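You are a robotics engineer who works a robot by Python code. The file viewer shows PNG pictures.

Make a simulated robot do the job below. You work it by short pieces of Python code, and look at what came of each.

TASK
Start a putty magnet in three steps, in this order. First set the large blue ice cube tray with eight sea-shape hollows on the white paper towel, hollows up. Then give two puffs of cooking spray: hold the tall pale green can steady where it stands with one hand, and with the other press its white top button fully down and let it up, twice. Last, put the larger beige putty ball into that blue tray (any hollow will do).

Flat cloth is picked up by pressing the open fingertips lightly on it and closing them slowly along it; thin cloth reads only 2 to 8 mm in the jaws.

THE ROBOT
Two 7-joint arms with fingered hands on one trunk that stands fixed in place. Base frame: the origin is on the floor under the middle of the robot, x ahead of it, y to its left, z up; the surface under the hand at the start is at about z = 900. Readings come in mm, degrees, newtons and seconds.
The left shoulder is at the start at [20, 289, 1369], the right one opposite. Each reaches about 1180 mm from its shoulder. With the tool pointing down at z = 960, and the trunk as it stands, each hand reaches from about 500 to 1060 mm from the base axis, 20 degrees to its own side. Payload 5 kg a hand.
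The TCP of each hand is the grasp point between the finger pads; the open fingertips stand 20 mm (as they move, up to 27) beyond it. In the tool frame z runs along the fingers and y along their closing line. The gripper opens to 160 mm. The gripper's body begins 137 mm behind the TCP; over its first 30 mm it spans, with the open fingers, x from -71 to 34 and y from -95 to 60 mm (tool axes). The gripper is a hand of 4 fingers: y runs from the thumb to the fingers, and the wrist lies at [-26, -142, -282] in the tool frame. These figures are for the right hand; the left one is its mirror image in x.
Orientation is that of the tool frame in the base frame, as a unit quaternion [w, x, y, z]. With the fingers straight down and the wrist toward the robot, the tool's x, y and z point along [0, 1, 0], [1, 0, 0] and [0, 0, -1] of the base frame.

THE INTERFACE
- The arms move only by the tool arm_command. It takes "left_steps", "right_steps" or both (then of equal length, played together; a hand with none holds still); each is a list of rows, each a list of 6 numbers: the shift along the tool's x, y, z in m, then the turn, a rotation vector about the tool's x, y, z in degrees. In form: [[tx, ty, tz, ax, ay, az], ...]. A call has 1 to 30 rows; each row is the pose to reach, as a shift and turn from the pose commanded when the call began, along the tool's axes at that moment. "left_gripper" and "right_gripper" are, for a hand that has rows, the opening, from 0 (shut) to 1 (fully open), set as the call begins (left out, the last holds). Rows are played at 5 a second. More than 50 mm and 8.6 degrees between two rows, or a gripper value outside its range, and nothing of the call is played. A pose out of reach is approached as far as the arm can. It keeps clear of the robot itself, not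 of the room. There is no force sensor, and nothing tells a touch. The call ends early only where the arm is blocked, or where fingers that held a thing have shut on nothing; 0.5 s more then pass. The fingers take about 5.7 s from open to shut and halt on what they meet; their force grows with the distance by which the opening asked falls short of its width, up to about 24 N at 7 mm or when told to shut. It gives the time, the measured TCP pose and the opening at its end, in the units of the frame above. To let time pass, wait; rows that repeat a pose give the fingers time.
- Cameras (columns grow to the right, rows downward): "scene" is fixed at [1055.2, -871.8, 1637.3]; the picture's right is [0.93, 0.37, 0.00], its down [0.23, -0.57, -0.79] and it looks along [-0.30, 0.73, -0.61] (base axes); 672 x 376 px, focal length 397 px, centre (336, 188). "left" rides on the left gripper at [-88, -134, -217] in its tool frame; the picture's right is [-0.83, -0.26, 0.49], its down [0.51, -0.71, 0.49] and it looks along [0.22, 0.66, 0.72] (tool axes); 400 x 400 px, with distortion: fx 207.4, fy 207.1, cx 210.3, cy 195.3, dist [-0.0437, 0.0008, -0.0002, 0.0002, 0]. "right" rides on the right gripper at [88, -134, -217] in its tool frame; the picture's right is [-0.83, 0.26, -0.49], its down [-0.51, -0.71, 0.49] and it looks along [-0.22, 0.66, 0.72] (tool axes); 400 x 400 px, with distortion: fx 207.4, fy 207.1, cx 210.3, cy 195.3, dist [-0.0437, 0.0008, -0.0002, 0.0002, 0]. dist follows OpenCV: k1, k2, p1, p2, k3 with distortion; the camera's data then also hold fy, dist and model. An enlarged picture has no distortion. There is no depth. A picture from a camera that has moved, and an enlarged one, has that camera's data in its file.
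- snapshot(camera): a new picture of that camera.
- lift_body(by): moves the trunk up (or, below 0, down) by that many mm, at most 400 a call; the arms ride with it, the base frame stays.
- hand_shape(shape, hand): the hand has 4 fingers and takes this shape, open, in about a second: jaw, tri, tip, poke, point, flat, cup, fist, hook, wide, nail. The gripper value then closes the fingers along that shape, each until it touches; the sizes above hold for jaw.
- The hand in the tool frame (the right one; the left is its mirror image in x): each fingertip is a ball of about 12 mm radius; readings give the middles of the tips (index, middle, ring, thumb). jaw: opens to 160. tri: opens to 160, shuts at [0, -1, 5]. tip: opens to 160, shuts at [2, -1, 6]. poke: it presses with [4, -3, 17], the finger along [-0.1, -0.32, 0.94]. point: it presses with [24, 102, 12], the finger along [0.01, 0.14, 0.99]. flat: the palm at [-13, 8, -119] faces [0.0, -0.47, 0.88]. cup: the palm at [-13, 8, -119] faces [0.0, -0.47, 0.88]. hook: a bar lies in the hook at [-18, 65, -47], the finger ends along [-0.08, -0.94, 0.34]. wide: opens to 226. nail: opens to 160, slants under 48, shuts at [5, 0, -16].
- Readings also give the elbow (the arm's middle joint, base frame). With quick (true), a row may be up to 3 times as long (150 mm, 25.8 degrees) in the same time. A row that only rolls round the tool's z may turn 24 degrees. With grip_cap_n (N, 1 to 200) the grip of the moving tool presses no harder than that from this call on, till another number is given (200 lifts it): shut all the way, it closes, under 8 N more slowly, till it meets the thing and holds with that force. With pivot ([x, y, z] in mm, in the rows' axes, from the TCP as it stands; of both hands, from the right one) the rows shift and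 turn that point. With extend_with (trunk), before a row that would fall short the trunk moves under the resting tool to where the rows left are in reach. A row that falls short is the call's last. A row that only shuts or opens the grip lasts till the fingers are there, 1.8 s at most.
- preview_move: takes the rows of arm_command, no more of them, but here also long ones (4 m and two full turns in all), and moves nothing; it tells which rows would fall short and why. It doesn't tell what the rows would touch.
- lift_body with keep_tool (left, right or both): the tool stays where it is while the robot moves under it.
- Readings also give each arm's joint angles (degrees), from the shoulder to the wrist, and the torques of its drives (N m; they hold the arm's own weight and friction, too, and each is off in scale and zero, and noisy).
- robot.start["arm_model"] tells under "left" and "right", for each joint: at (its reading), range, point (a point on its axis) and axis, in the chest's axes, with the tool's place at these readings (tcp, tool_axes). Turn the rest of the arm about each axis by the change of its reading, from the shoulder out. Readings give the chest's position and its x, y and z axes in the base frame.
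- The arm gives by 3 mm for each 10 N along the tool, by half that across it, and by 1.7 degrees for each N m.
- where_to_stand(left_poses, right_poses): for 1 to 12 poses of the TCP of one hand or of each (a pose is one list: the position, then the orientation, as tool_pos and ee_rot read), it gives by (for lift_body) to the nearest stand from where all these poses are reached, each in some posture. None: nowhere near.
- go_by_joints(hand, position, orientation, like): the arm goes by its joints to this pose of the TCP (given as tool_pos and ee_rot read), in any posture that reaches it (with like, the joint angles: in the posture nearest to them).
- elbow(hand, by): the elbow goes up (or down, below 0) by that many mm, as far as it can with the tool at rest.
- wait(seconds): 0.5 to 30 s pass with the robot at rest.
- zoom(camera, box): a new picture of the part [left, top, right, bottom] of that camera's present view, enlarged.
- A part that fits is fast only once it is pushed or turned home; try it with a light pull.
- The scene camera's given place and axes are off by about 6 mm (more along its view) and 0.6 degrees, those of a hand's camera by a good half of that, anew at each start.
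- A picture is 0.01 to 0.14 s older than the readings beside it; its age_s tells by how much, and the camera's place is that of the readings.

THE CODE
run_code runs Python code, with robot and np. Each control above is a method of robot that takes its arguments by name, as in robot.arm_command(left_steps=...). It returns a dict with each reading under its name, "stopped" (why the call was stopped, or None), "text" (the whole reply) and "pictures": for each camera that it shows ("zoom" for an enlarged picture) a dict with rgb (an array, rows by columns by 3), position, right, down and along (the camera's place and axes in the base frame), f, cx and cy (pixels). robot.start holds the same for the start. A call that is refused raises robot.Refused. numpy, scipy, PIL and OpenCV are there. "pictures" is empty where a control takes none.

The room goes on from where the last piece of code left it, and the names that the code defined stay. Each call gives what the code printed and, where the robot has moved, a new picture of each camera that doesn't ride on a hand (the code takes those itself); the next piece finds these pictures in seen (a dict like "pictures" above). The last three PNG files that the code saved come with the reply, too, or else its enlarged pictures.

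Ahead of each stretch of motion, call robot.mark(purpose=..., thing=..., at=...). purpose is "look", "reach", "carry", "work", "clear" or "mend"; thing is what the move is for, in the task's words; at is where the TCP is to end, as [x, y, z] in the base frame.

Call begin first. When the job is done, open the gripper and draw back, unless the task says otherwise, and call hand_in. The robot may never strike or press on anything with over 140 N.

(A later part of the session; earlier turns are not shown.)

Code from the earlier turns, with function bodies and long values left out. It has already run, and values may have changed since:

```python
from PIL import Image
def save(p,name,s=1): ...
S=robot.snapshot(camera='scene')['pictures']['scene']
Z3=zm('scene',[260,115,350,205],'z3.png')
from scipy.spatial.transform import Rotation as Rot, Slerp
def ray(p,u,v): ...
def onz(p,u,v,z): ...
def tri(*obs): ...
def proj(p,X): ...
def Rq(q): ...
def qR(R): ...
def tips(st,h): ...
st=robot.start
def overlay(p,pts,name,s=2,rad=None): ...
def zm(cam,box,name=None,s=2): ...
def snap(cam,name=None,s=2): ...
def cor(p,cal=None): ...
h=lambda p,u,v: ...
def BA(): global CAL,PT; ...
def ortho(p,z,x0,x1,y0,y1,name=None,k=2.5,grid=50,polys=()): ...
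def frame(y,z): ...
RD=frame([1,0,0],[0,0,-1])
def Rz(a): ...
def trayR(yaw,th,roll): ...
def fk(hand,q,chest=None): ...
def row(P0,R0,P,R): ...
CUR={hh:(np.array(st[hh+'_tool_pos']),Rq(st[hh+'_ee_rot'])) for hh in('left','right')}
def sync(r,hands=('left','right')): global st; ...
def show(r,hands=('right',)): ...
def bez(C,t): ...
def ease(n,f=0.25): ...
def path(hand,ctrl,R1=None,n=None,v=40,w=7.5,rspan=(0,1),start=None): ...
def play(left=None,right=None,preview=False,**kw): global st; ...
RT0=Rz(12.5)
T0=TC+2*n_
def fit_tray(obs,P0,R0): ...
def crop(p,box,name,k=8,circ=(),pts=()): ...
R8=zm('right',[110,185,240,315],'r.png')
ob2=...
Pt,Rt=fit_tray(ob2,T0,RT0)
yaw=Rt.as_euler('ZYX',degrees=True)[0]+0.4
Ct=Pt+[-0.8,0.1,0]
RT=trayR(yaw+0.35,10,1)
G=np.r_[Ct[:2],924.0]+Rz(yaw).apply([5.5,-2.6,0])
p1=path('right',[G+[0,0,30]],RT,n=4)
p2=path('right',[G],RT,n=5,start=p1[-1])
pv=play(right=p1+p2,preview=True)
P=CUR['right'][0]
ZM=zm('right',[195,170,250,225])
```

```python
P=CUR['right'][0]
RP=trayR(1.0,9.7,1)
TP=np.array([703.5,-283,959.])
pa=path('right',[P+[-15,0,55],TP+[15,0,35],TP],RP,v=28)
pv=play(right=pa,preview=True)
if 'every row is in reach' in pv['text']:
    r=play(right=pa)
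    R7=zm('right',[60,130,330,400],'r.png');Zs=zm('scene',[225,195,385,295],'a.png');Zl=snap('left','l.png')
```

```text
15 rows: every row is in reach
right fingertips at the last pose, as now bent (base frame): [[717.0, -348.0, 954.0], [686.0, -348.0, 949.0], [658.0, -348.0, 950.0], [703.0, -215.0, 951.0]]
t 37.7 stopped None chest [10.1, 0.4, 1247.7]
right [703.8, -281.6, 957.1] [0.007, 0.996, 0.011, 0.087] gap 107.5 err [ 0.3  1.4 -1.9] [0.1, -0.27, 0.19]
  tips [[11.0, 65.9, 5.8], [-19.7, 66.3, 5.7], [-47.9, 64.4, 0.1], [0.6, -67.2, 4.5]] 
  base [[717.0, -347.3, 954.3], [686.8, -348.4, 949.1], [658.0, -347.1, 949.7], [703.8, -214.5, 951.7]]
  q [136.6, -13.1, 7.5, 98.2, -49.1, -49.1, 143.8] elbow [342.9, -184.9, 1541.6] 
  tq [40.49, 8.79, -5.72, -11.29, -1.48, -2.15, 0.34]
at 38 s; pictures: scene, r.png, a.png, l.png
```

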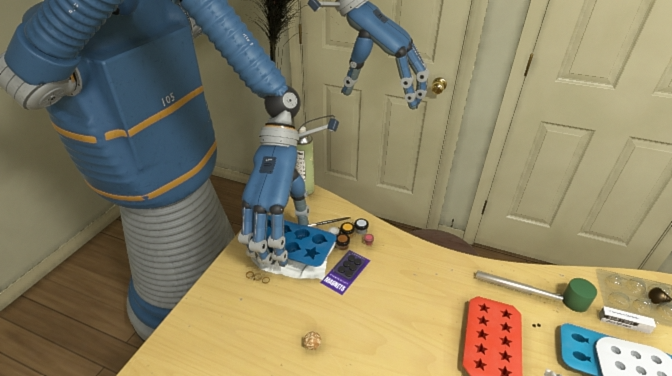

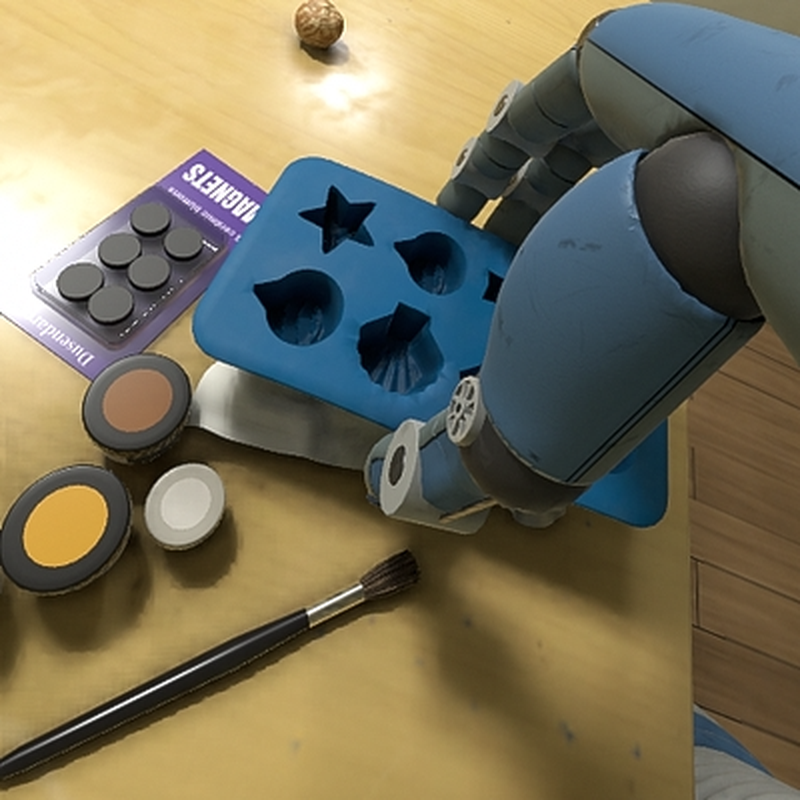

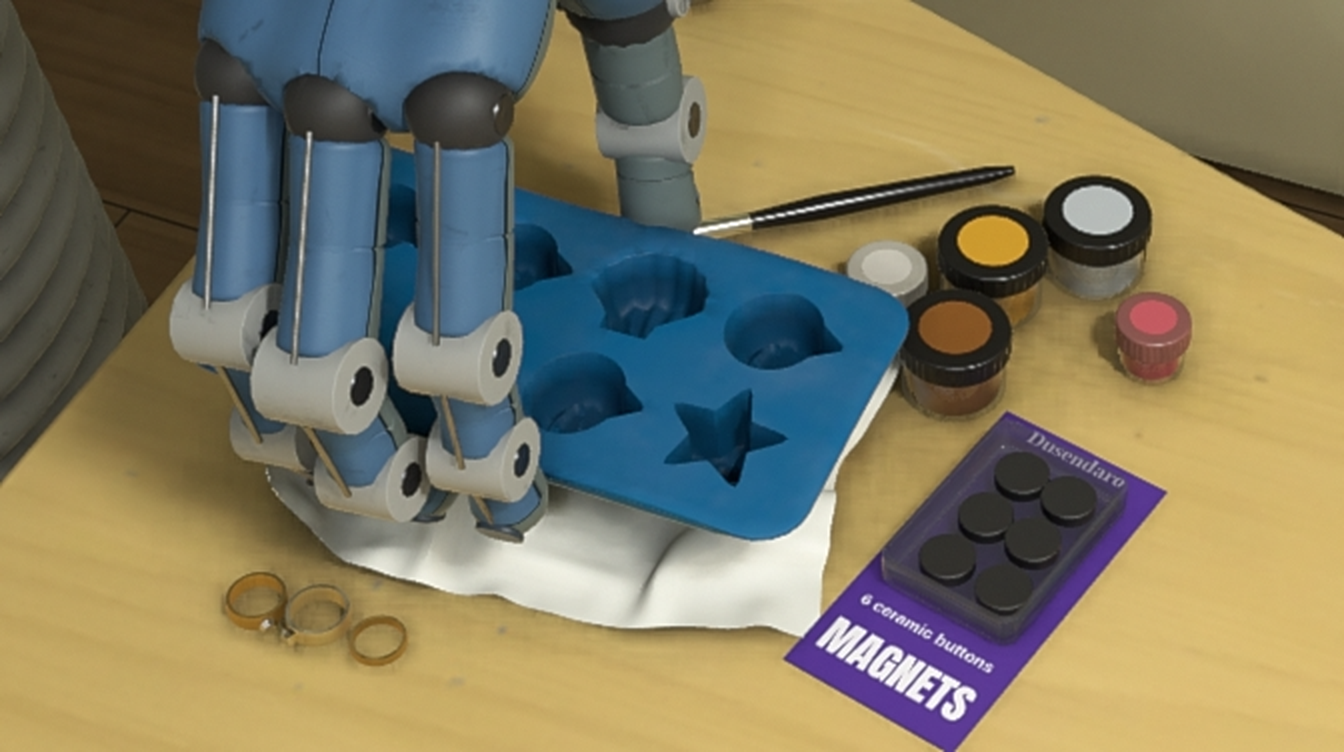

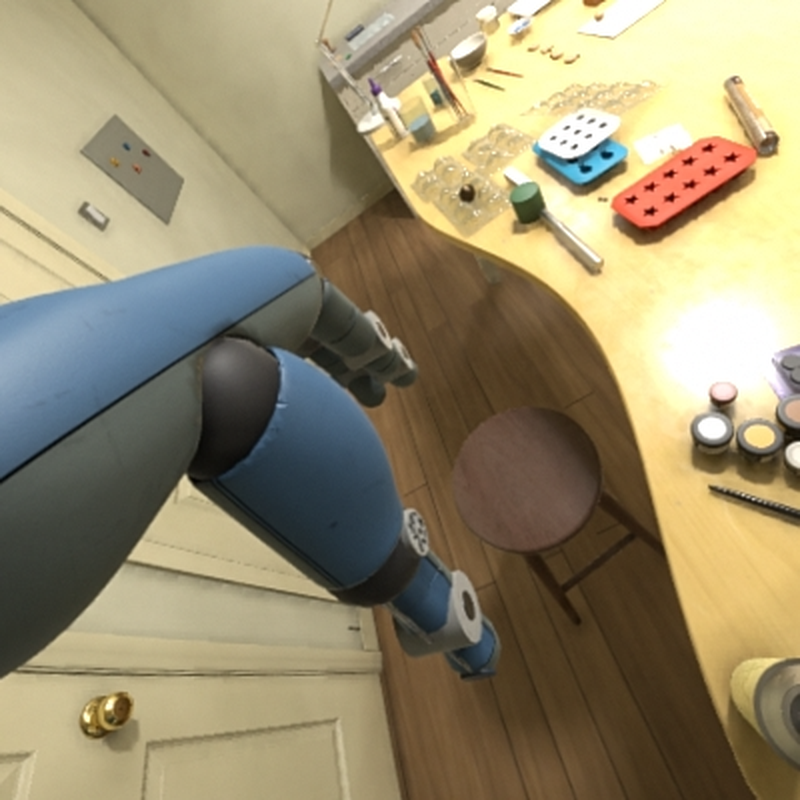

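```python
ZBall=zm('right',[145,120,195,170],'b.png')
r=play(right=path('right',[[705.5,-282,938]],n=4))
R7=zm('right',[60,130,330,400],'r.png');Zs=zm('scene',[225,195,385,295],'a.png')
```

```text
t 38.9 stopped None chest [10.3, 0.4, 1247.7]
right [706.7, -281.1, 936.2] [0.007, 0.996, 0.011, 0.087] gap 107.5 err [ 1.2  0.9 -1.8] [0.1, -0.27, 0.19]
  tips [[11.0, 65.9, 5.8], [-19.7, 66.3, 5.7], [-47.9, 64.4, 0.1], [0.6, -67.2, 4.5]] 
  base [[719.9, -346.8, 933.4], [689.7, -347.9, 928.2], [660.9, -346.6, 928.8], [706.7, -214.0, 930.8]]
  q [134.5, -14.0, 6.5, 97.6, -49.2, -47.7, 144.9] elbow [353.1, -177.5, 1526.8] 
  tq [41.15, 8.43, -6.19, -10.62, -1.52, -2.06, 0.4]
at 39 s; pictures: scene, b.png, r.png, a.png
```

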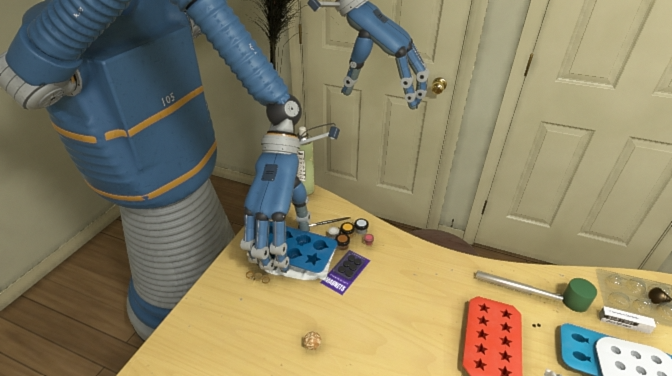

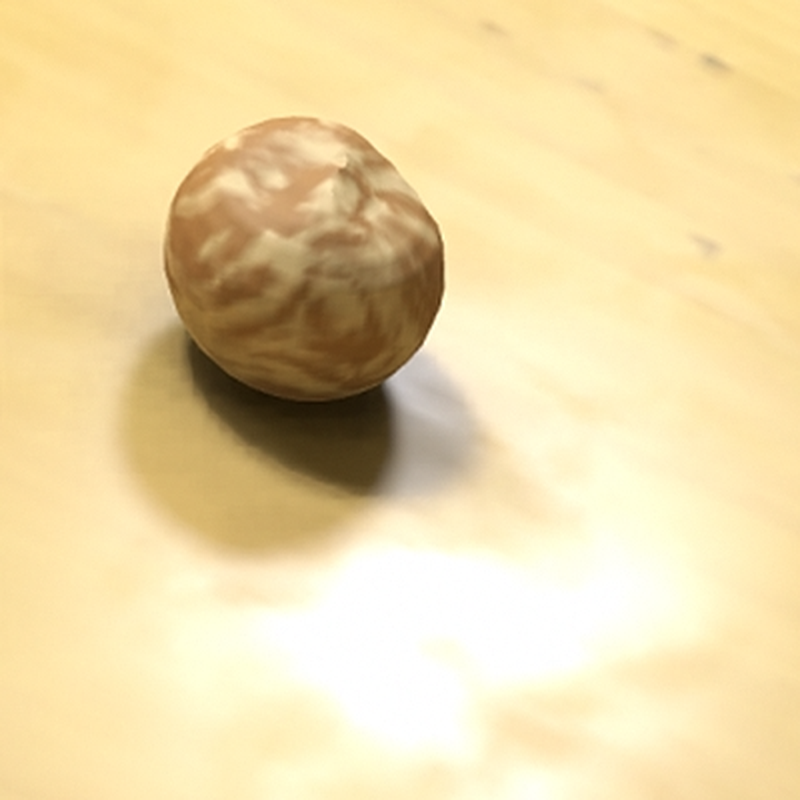

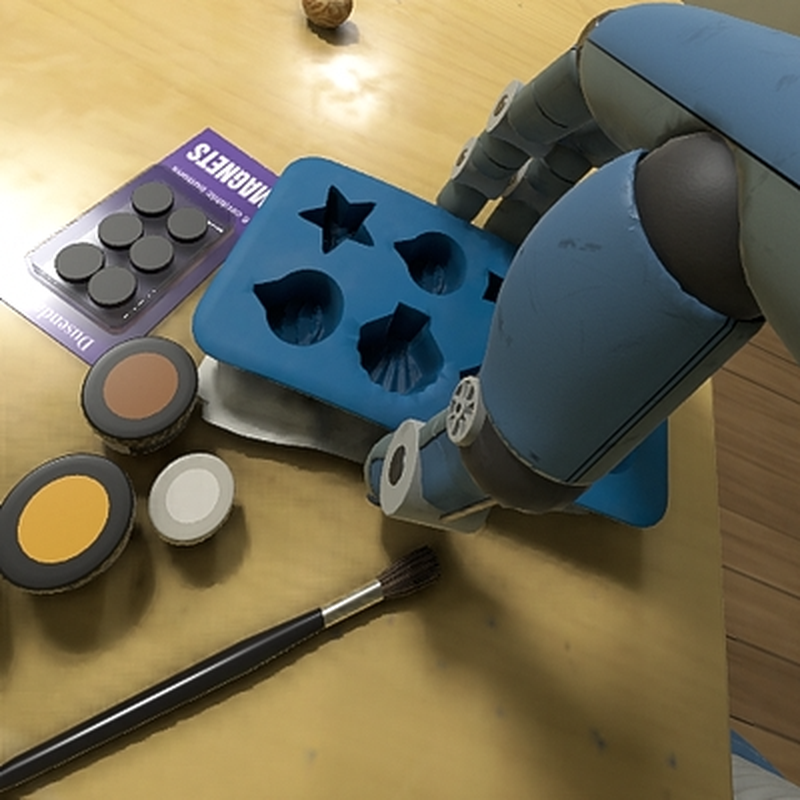

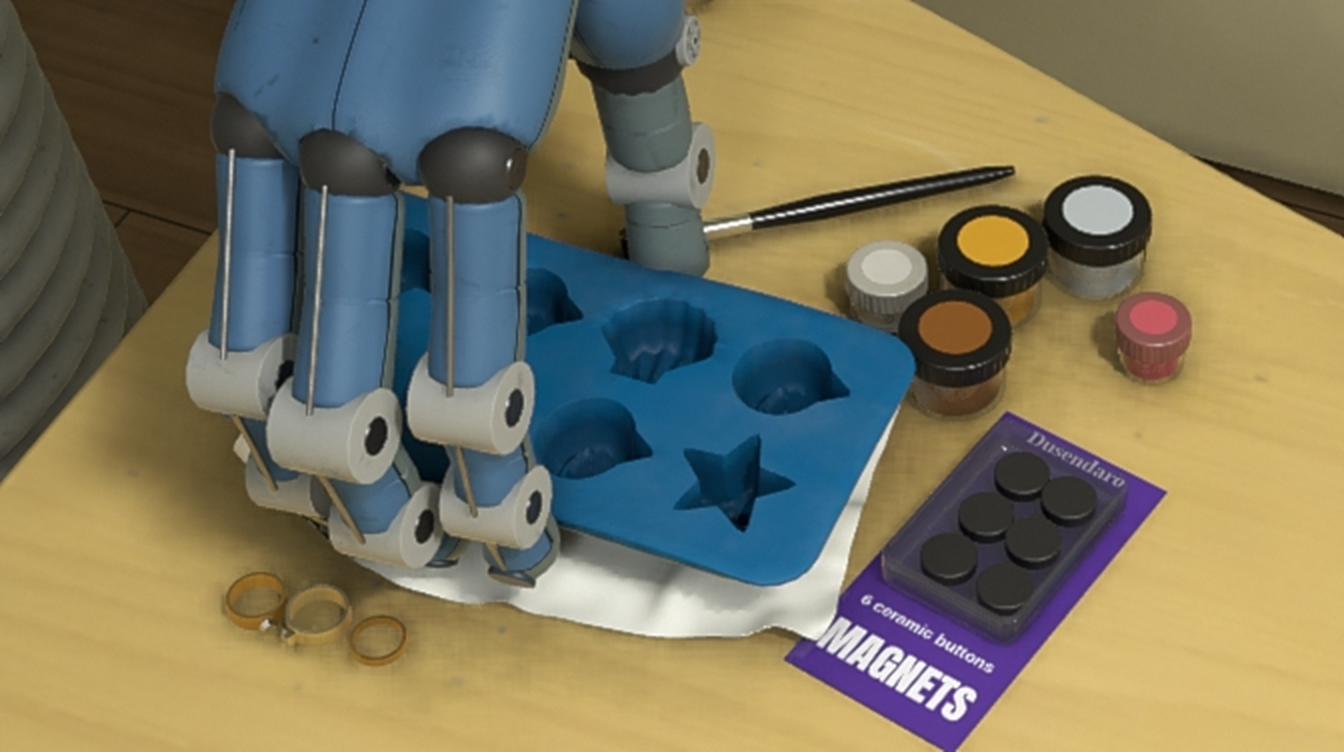

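```python
r=play(right=path('right',[[705.5,-282,928.5]],n=3))
R7=zm('right',[60,130,330,400],'r.png');Zs=zm('scene',[225,195,385,295],'a.png')
```

```text
t 40.0 stopped None chest [10.1, 0.5, 1247.7]
right [705.8, -280.5, 926.9] [0.007, 0.996, 0.011, 0.087] gap 107.5 err [ 0.3  1.5 -1.6] [0.1, -0.27, 0.19]
  tips [[11.0, 65.9, 5.8], [-19.7, 66.3, 5.7], [-47.9, 64.4, 0.1], [0.6, -67.2, 4.5]] 
  base [[719.0, -346.2, 924.1], [688.8, -347.3, 918.9], [660.0, -346.0, 919.5], [705.8, -213.4, 921.5]]
  q [133.6, -14.5, 6.1, 97.4, -49.2, -47.1, 145.5] elbow [353.6, -174.2, 1522.3] 
  tq [40.63, 8.4, -6.89, -10.59, -1.45, -2.16, 0.34]
at 40 s; pictures: scene, r.png, a.png
```

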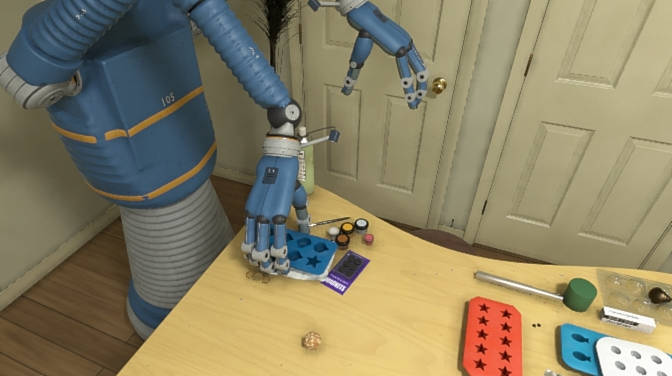

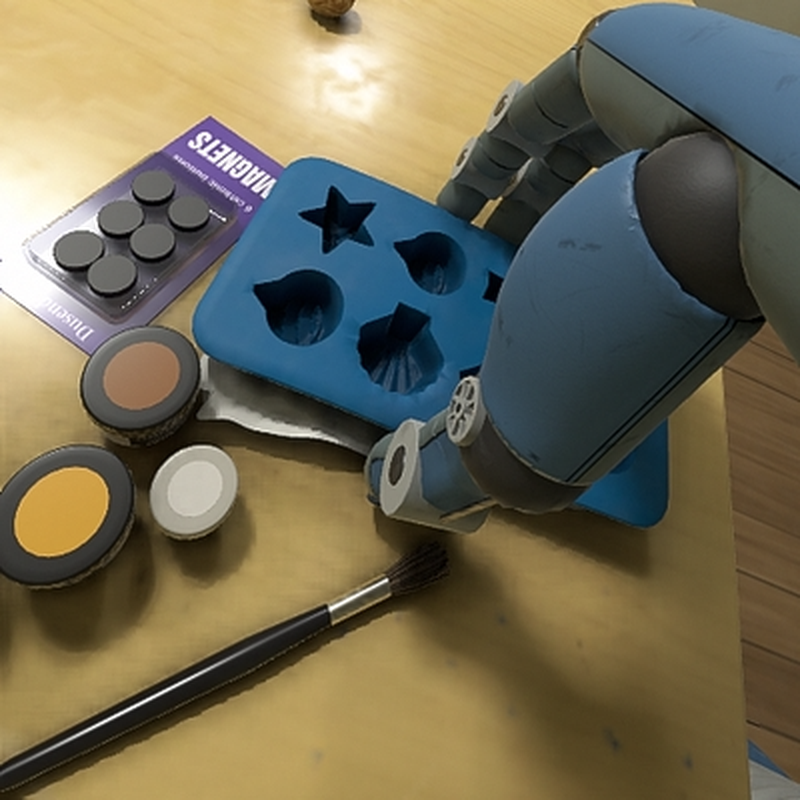

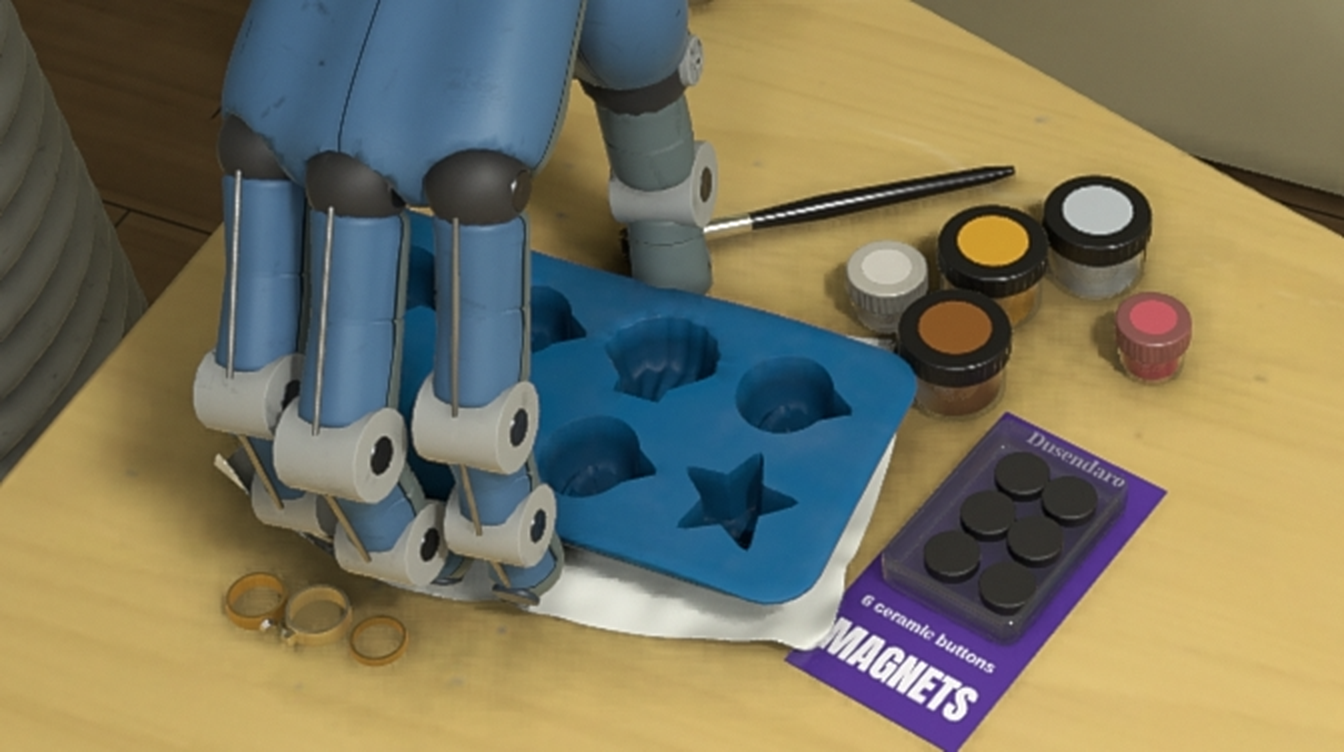

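```python
robot.mark(purpose='clear',thing='large blue ice cube tray',at=[705.5,-282,990])
p0=path('right',[[705.5,-282,927.3]],n=1);p0=p0*5
p1=path('right',[[705.5,-282,990]],n=4,start=p0[-1])
r=play(right=p0+p1,right_gripper=0.82)
R7=zm('right',[60,130,330,400],'r.png');Zs=zm('scene',[225,195,385,295],'a.png')
CAN=PT['btn'].copy()
RL=frame([1,0,0],[0,-1,0])
LP=np.array([CAN[0],CAN[1]+85,1012])
RPK=Rz(5)*RD*Rot.from_euler('x',-10,degrees=True)
print(RPK.as_matrix().round(2).tolist())
RW=np.array([630,-140,1195.])
pl=path('left',[[700,130,1080],LP],RL,v=40,w=7.5)
pr=path('right',[[700,-285,1150],RW],RPK,v=40,w=7.5)
play(left=pl,right=pr,preview=True);print(len(pl),len(pr))
```

```text
t 42.9 stopped None chest [9.9, 0.4, 1248.2]
right [705.0, -277.8, 987.6] [0.007, 0.996, 0.011, 0.087] gap 132.1 err [-0.5  4.2 -2.4] [0.1, -0.27, 0.19]
  tips [[10.7, 78.2, 7.2], [-19.4, 78.2, 6.4], [-48.5, 78.5, 0.8], [-0.2, -79.8, 5.0]] 
  base [[718.4, -355.8, 983.6], [688.6, -356.5, 979.2], [659.0, -357.4, 979.7], [704.0, -198.1, 981.4]]
  q [139.2, -12.1, 8.5, 97.8, -48.0, -51.6, 141.4] elbow [331.5, -188.8, 1555.2] 
  tq [38.85, 8.21, -5.46, -11.09, -1.54, -1.92, 0.28]
[[-0.09, 0.98, 0.17], [1.0, 0.09, 0.02], [0.0, 0.17, -0.98]]
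17 rows: every row is in reach
left fingertips at the last pose, as now bent (base frame): [[712.0, 45.0, 1022.0], [713.0, 44.0, 992.0], [714.0, 50.0, 963.0], [528.0, 47.0, 1011.0]]
right fingertips at the last pose, as now bent (base frame): [[705.0, -121.0, 1200.0], [708.0, -152.0, 1201.0], [710.0, -181.0, 1207.0], [551.0, -146.0, 1173.0]]
17 17
at 43 s; pictures: scene, r.png, a.png
```

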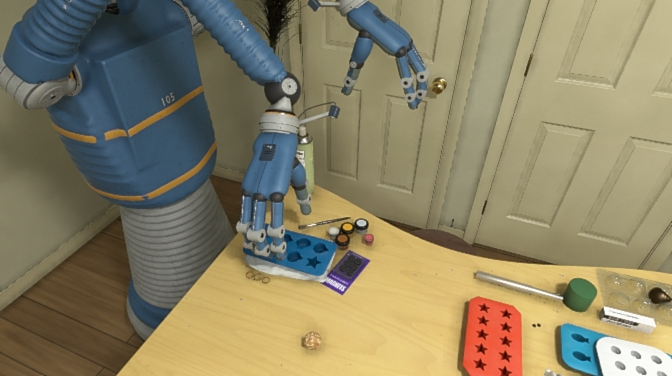

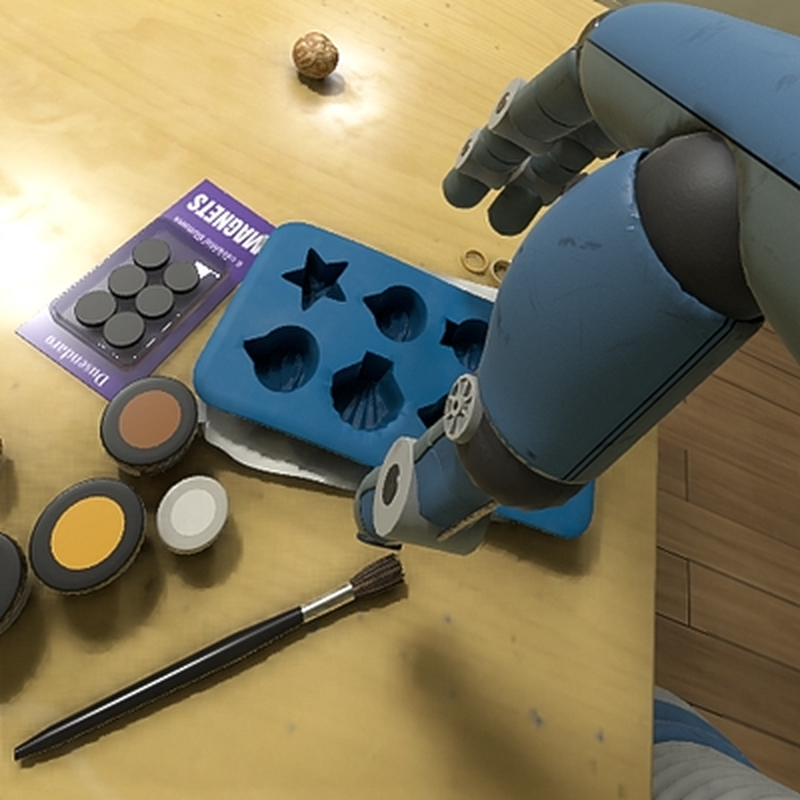

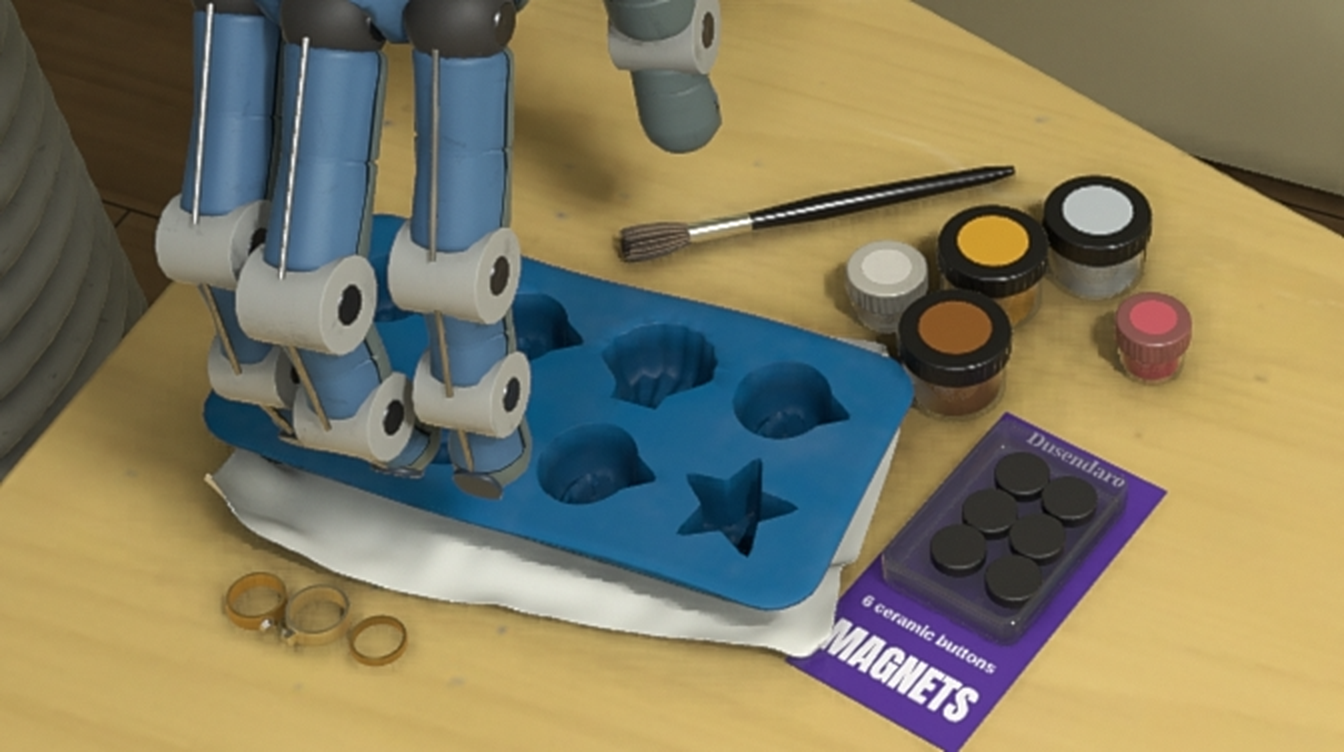

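```python
def clear_can(pa,pts):
    m=1e9
    for P,R in pa:
        X=P+R.apply(pts);dr=np.maximum(np.linalg.norm(X[:,:2]-CAN[:2],axis=1)-27,0);dz=np.maximum(X[:,2]-1113,0)
        m=min(m,np.hypot(dr,dz).min())
    return m
hp=np.array([[x,y,z] for x in(-80,39) for y in(-107,0,110) for z in(-206,-100,18)]+[[105,-150,-205],[-26,-200,-282]],float)
cr,cl=clear_can(pr,hp),clear_can(pl,hp*[-1,1,1]);print(cr,cl)
if min(cr,cl)>25:
    robot.mark(purpose='reach',thing='tall pale green can',at=[CAN[0],CAN[1]+3,1012])
    r=play(left=pl,right=pr,left_gripper=0.6)
    L2=snap('left','l.png');R9=snap('right','r.png');Zs=zm('scene',[230,90,390,210],'a.png')
```

```text
74.29510775112408 39.99999999999997
t 46.6 stopped stopped in row 12 (left hand): the arm was blocked; the commanded pose is now the measured one chest [8.3, 2.1, 1247.3]
left [679.9, 91.6, 1062.9] [0.348, 0.618, 0.614, -0.347] gap 97.1 err [58.4 43.7 50.9] [31.14, -0.29, -0.17]
  tips [[-10.0, 60.5, 6.7], [18.6, 60.0, 5.6], [48.1, 60.7, -0.5], [-0.5, -61.1, 4.9]] 
  base [[740.3, 80.4, 1068.2], [740.0, 96.2, 1044.3], [740.9, 116.6, 1022.2], [618.8, 87.4, 1060.5]]
  q [105.9, 57.9, 62.3, 115.8, 52.4, 10.1, -69.0] elbow [277.5, 651.5, 1306.8] 
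  tq [37.29, -8.43, 39.14, -5.25, -1.11, -4.45, 0.02]
right [669.6, -213.5, 1152.0] [0.051, 0.846, 0.526, 0.078] gap 132.1 err [ 39.6 -73.5 -43. ] [4.52, -0.54, -30.85]
  tips [[10.7, 78.2, 7.2], [-19.4, 78.2, 6.4], [-48.5, 78.5, 0.8], [-0.2, -79.8, 5.0]] 
  base [[744.5, -238.5, 1158.9], [731.2, -265.5, 1157.3], [717.8, -291.7, 1160.6], [600.1, -178.4, 1133.7]]
  q [166.2, -4.7, 13.0, 120.2, -80.7, -24.4, 112.9] elbow [157.3, -242.3, 1673.1] 
  tq [30.38, 9.34, -1.3, -14.49, -0.92, -1.21, 0.44]
time_s: 46.6
left_tool_pos: [679.9, 91.6, 1062.9]
left_ee_rot: [0.348, 0.618, 0.614, -0.347]
left_finger_gap: 97.1
left_shape: jaw
left_fingertips: [[-10.0, 60.5, 6.7], [18.6, 60.0, 5.6], [48.1, 60.7, -0.5], [-0.5, -61.1, 4.9]]
left_joint angles: [105.9, 57.9, 62.3, 115.8, 52.4, 10.1, -69.0]
left_joint torques: [37.29, -8.43, 39.14, -5.25, -1.11, -4.45, 0.02]
left_elbow: [277.5, 651.5, 1306.8]
right_tool_pos: [669.6, -213.5, 1152.0]
right_ee_rot: [0.051, 0.846, 0.526, 0.078]
right_finger_gap: 132.1
right_shape: jaw
right_fingertips: [[10.7, 78.2, 7.2], [-19.4, 78.2, 6.4], [-48.5, 78.5, 0.8], [-0.2, -79.8, 5.0]]
right_joint angles: [166.2, -4.7, 13.0, 120.2, -80.7, -24.4, 112.9]
right_joint torques: [30.38, 9.34, -1.3, -14.49, -0.92, -1.21, 0.44]
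right_elbow: [157.3, -242.3, 1673.1]
left joints allow a turn about the tool's z of: [200.0, -350.0]
right joints allow a turn about the tool's z of: [160.0, -220.0]
trunk travel left (down, up): [-250.0, 440.0]
chest position: [8.3, 2.1, 1247.3]
chest axes: [[1.0, 0.0001, -0.0069], [-0.0001, 1.0, -0.0017], [0.0069, 0.0017, 1.0]]
stopped in row 12 (left hand): the arm was blocked; the commanded pose is now the measured one
at 47 s; pictures: scene, l.png, r.png, a.png
```

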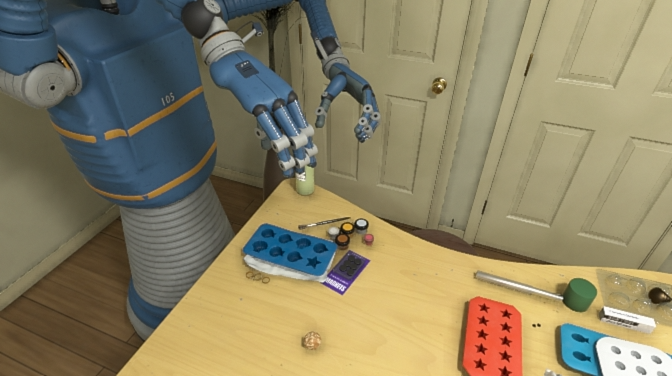

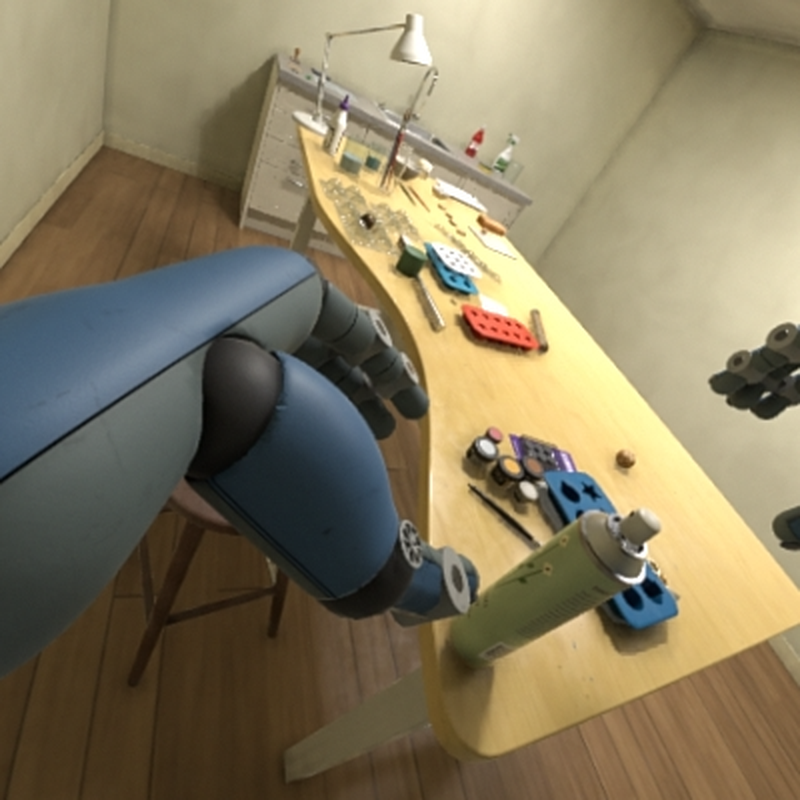

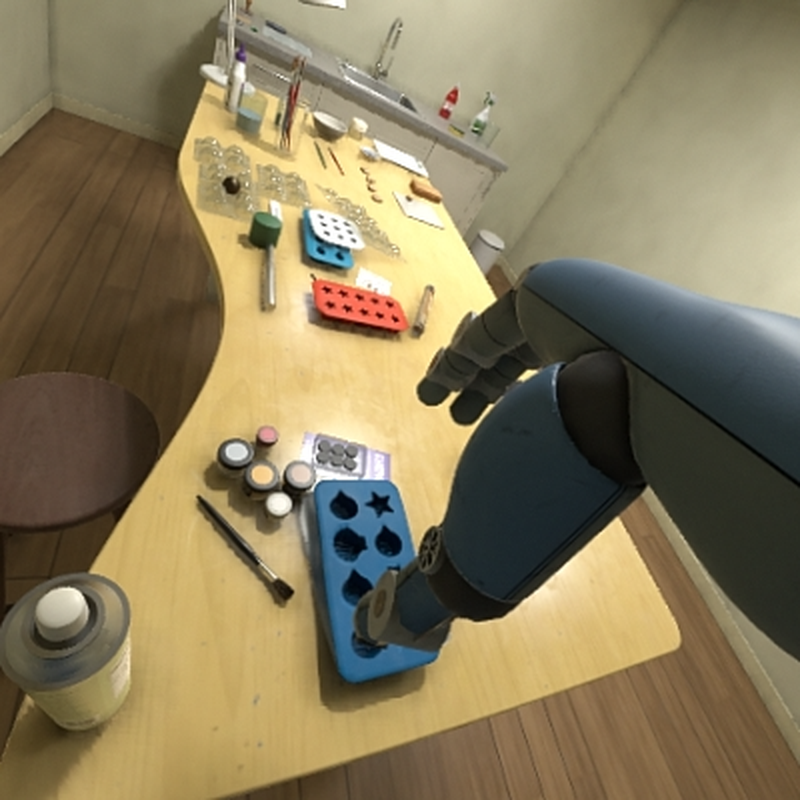

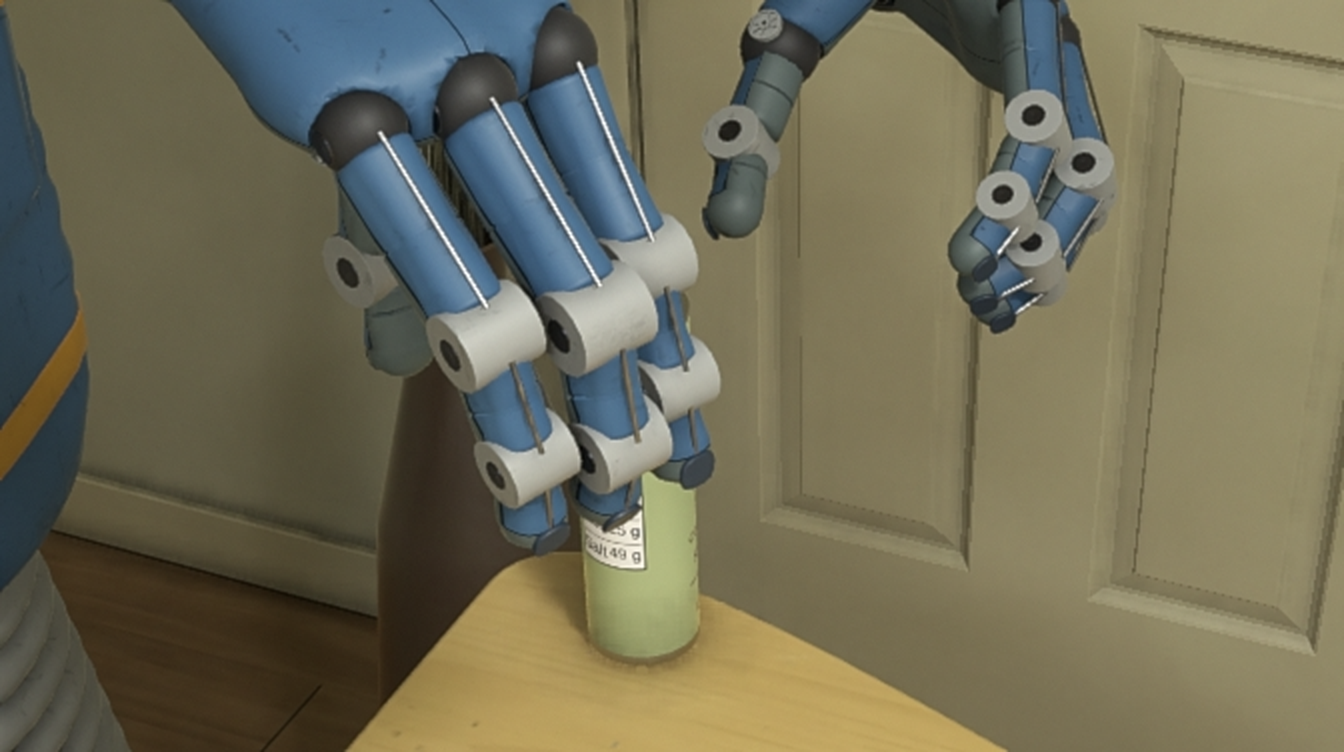

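```python
sync(st)
S2=snap('scene')
a=Image.fromarray(S['rgb']).crop((180,0,400,200)).resize((660,600),Image.LANCZOS);b=Image.fromarray(S2['rgb']).crop((180,0,400,200)).resize((660,600),Image.LANCZOS)
c=Image.new('RGB',(1320,600));c.paste(a,(0,0));c.paste(b,(660,0));c.save('a.png')
for uv in((275,134),(272,60),(272,5)):
    o,d=ray(cor(S),*uv);print(uv,[(o+d*(y-o[1])/d[1]).round(0).tolist() for y in(600,650,700,750)])
print(proj(cor(S),st['left_elbow']))
zm('scene',[230,0,330,110],'b.png')
zm('scene',[260,115,350,205],'c.png')
print([ (p[0].round(0).tolist()) for p in pl[8:13]])
```

```text
(275, 134) [[138.0, 600.0, 647.0], [107.0, 650.0, 613.0], [76.0, 700.0, 579.0], [44.0, 750.0, 546.0]]
(272, 60) [[160.0, 600.0, 1017.0], [130.0, 650.0, 996.0], [100.0, 700.0, 975.0], [69.0, 750.0, 954.0]]
(272, 5) [[184.0, 600.0, 1240.0], [155.0, 650.0, 1226.0], [125.0, 700.0, 1213.0], [95.0, 750.0, 1200.0]]
[[298.2 -14.2]]
[[699.0, 97.0, 1085.0], [685.0, 92.0, 1071.0], [671.0, 86.0, 1058.0], [658.0, 79.0, 1045.0], [645.0, 69.0, 1033.0]]
at 47 s; pictures: a.png, b.png, c.png
```

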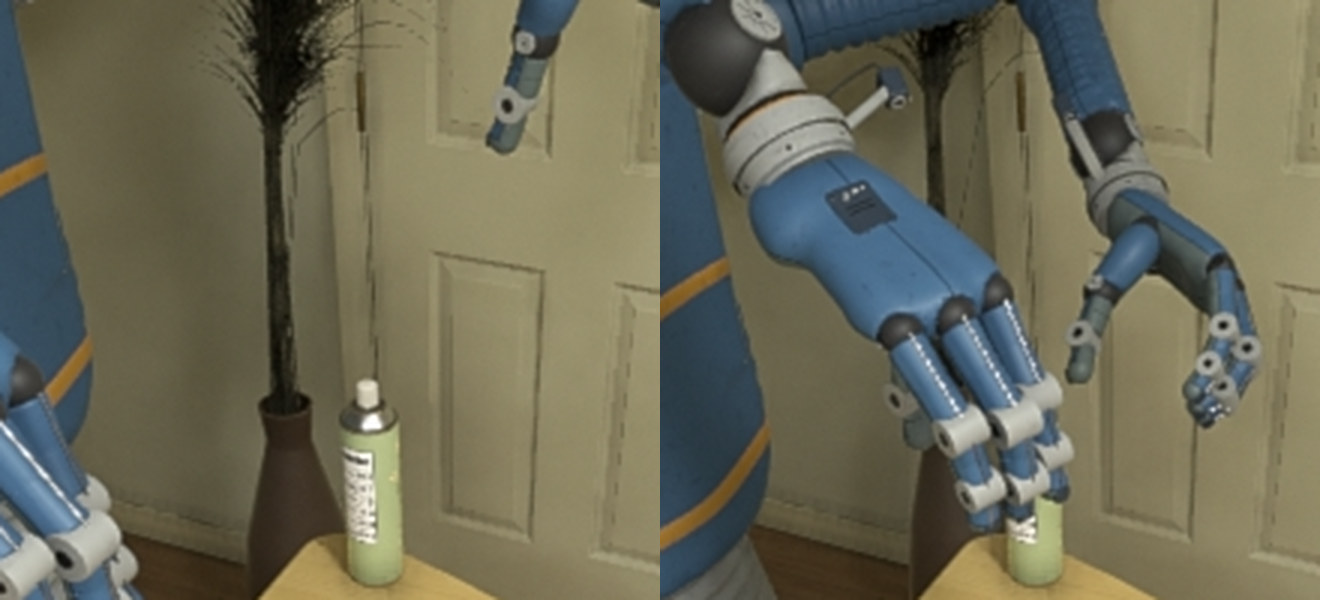

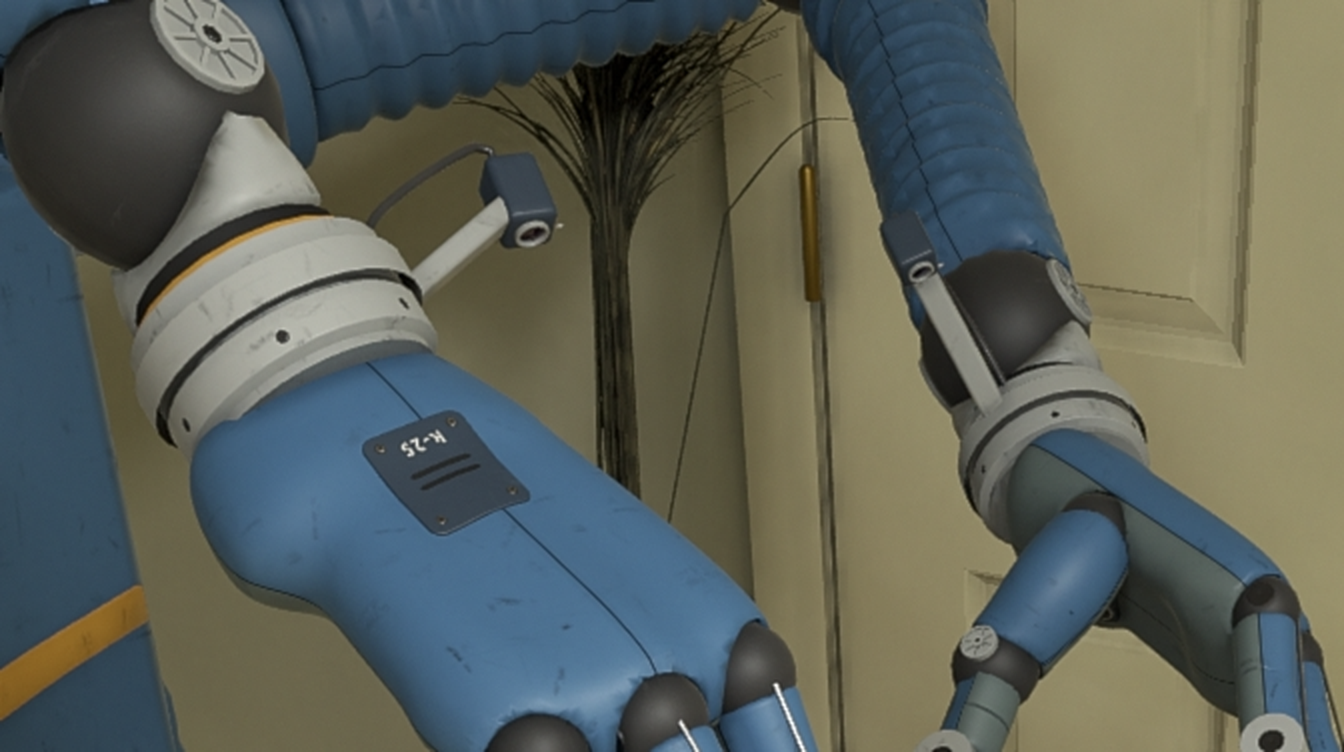

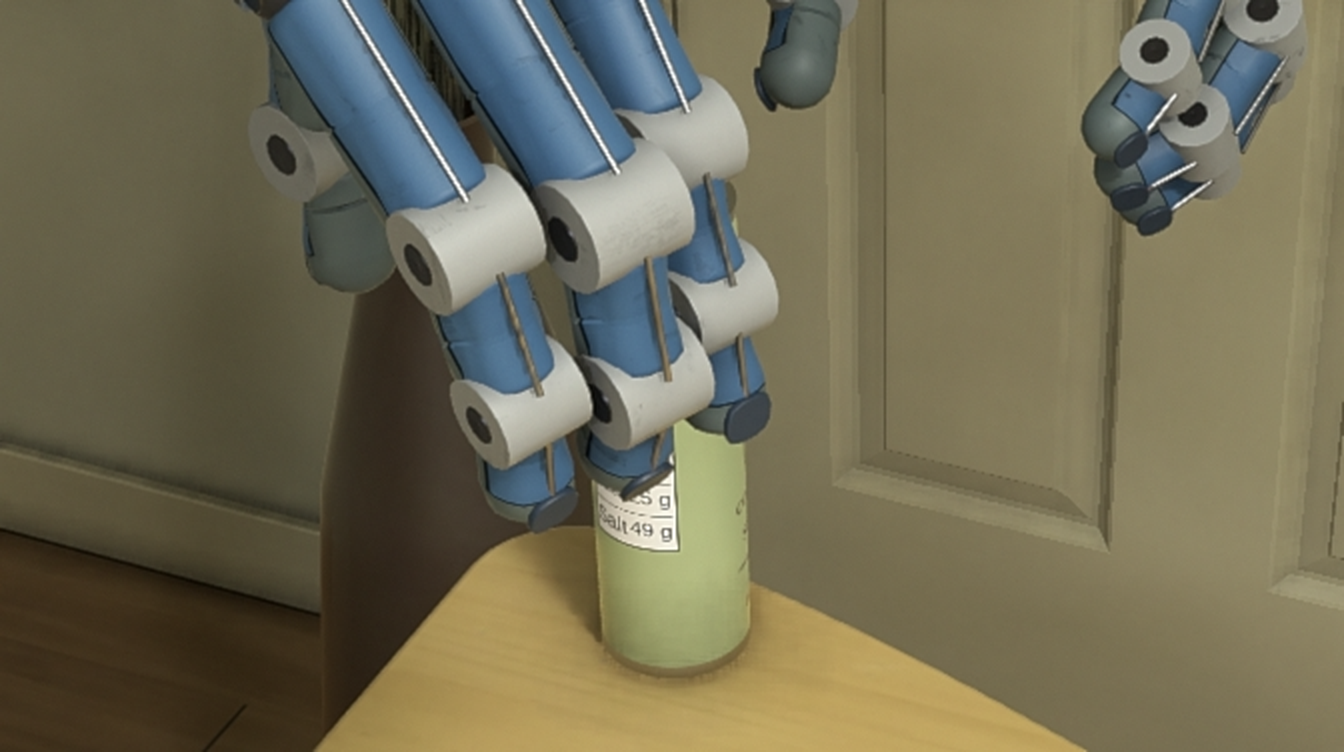

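```python
Z3b=zm('scene',[260,115,350,205])
def gam(a,g=0.6): return (255*(a/255.)**g).astype(np.uint8)
c=np.concatenate([gam(Z3['rgb'][:,100:400]),gam(Z3b['rgb'][:,100:400])],1);Image.fromarray(c).resize((1200,752),Image.LANCZOS).save('a.png')
c=np.concatenate([gam(S['rgb'][:150,235:330]),gam(S2['rgb'][:150,235:330])],1);Image.fromarray(c).resize((190*7,150*7),Image.BICUBIC).save('b.png')
ZP1=zm('scene',[240,0,330,75]);Image.fromarray(gam(ZP1['rgb'])).resize((1344,752),Image.LANCZOS).save('c.png')
def joints_base(r,hand):
    A=np.array(r['chest axes']).T;return np.array(r['chest position'])+fk(hand,r[hand+'_joint angles'])[2]@A.T
print(joints_base(st,'left'))
```

```text
[[  18.5  212.9 1247.5]
 [  18.5  293.7 1247.2]
 [  87.   407.4 1266.3]
 [ 276.4  656.4 1302.7]
 [ 376.7  571.  1266.8]
 [ 528.8  348.3 1188.9]
 [ 561.9  310.5 1166.6]]
at 47 s; pictures: a.png, b.png, c.png
```

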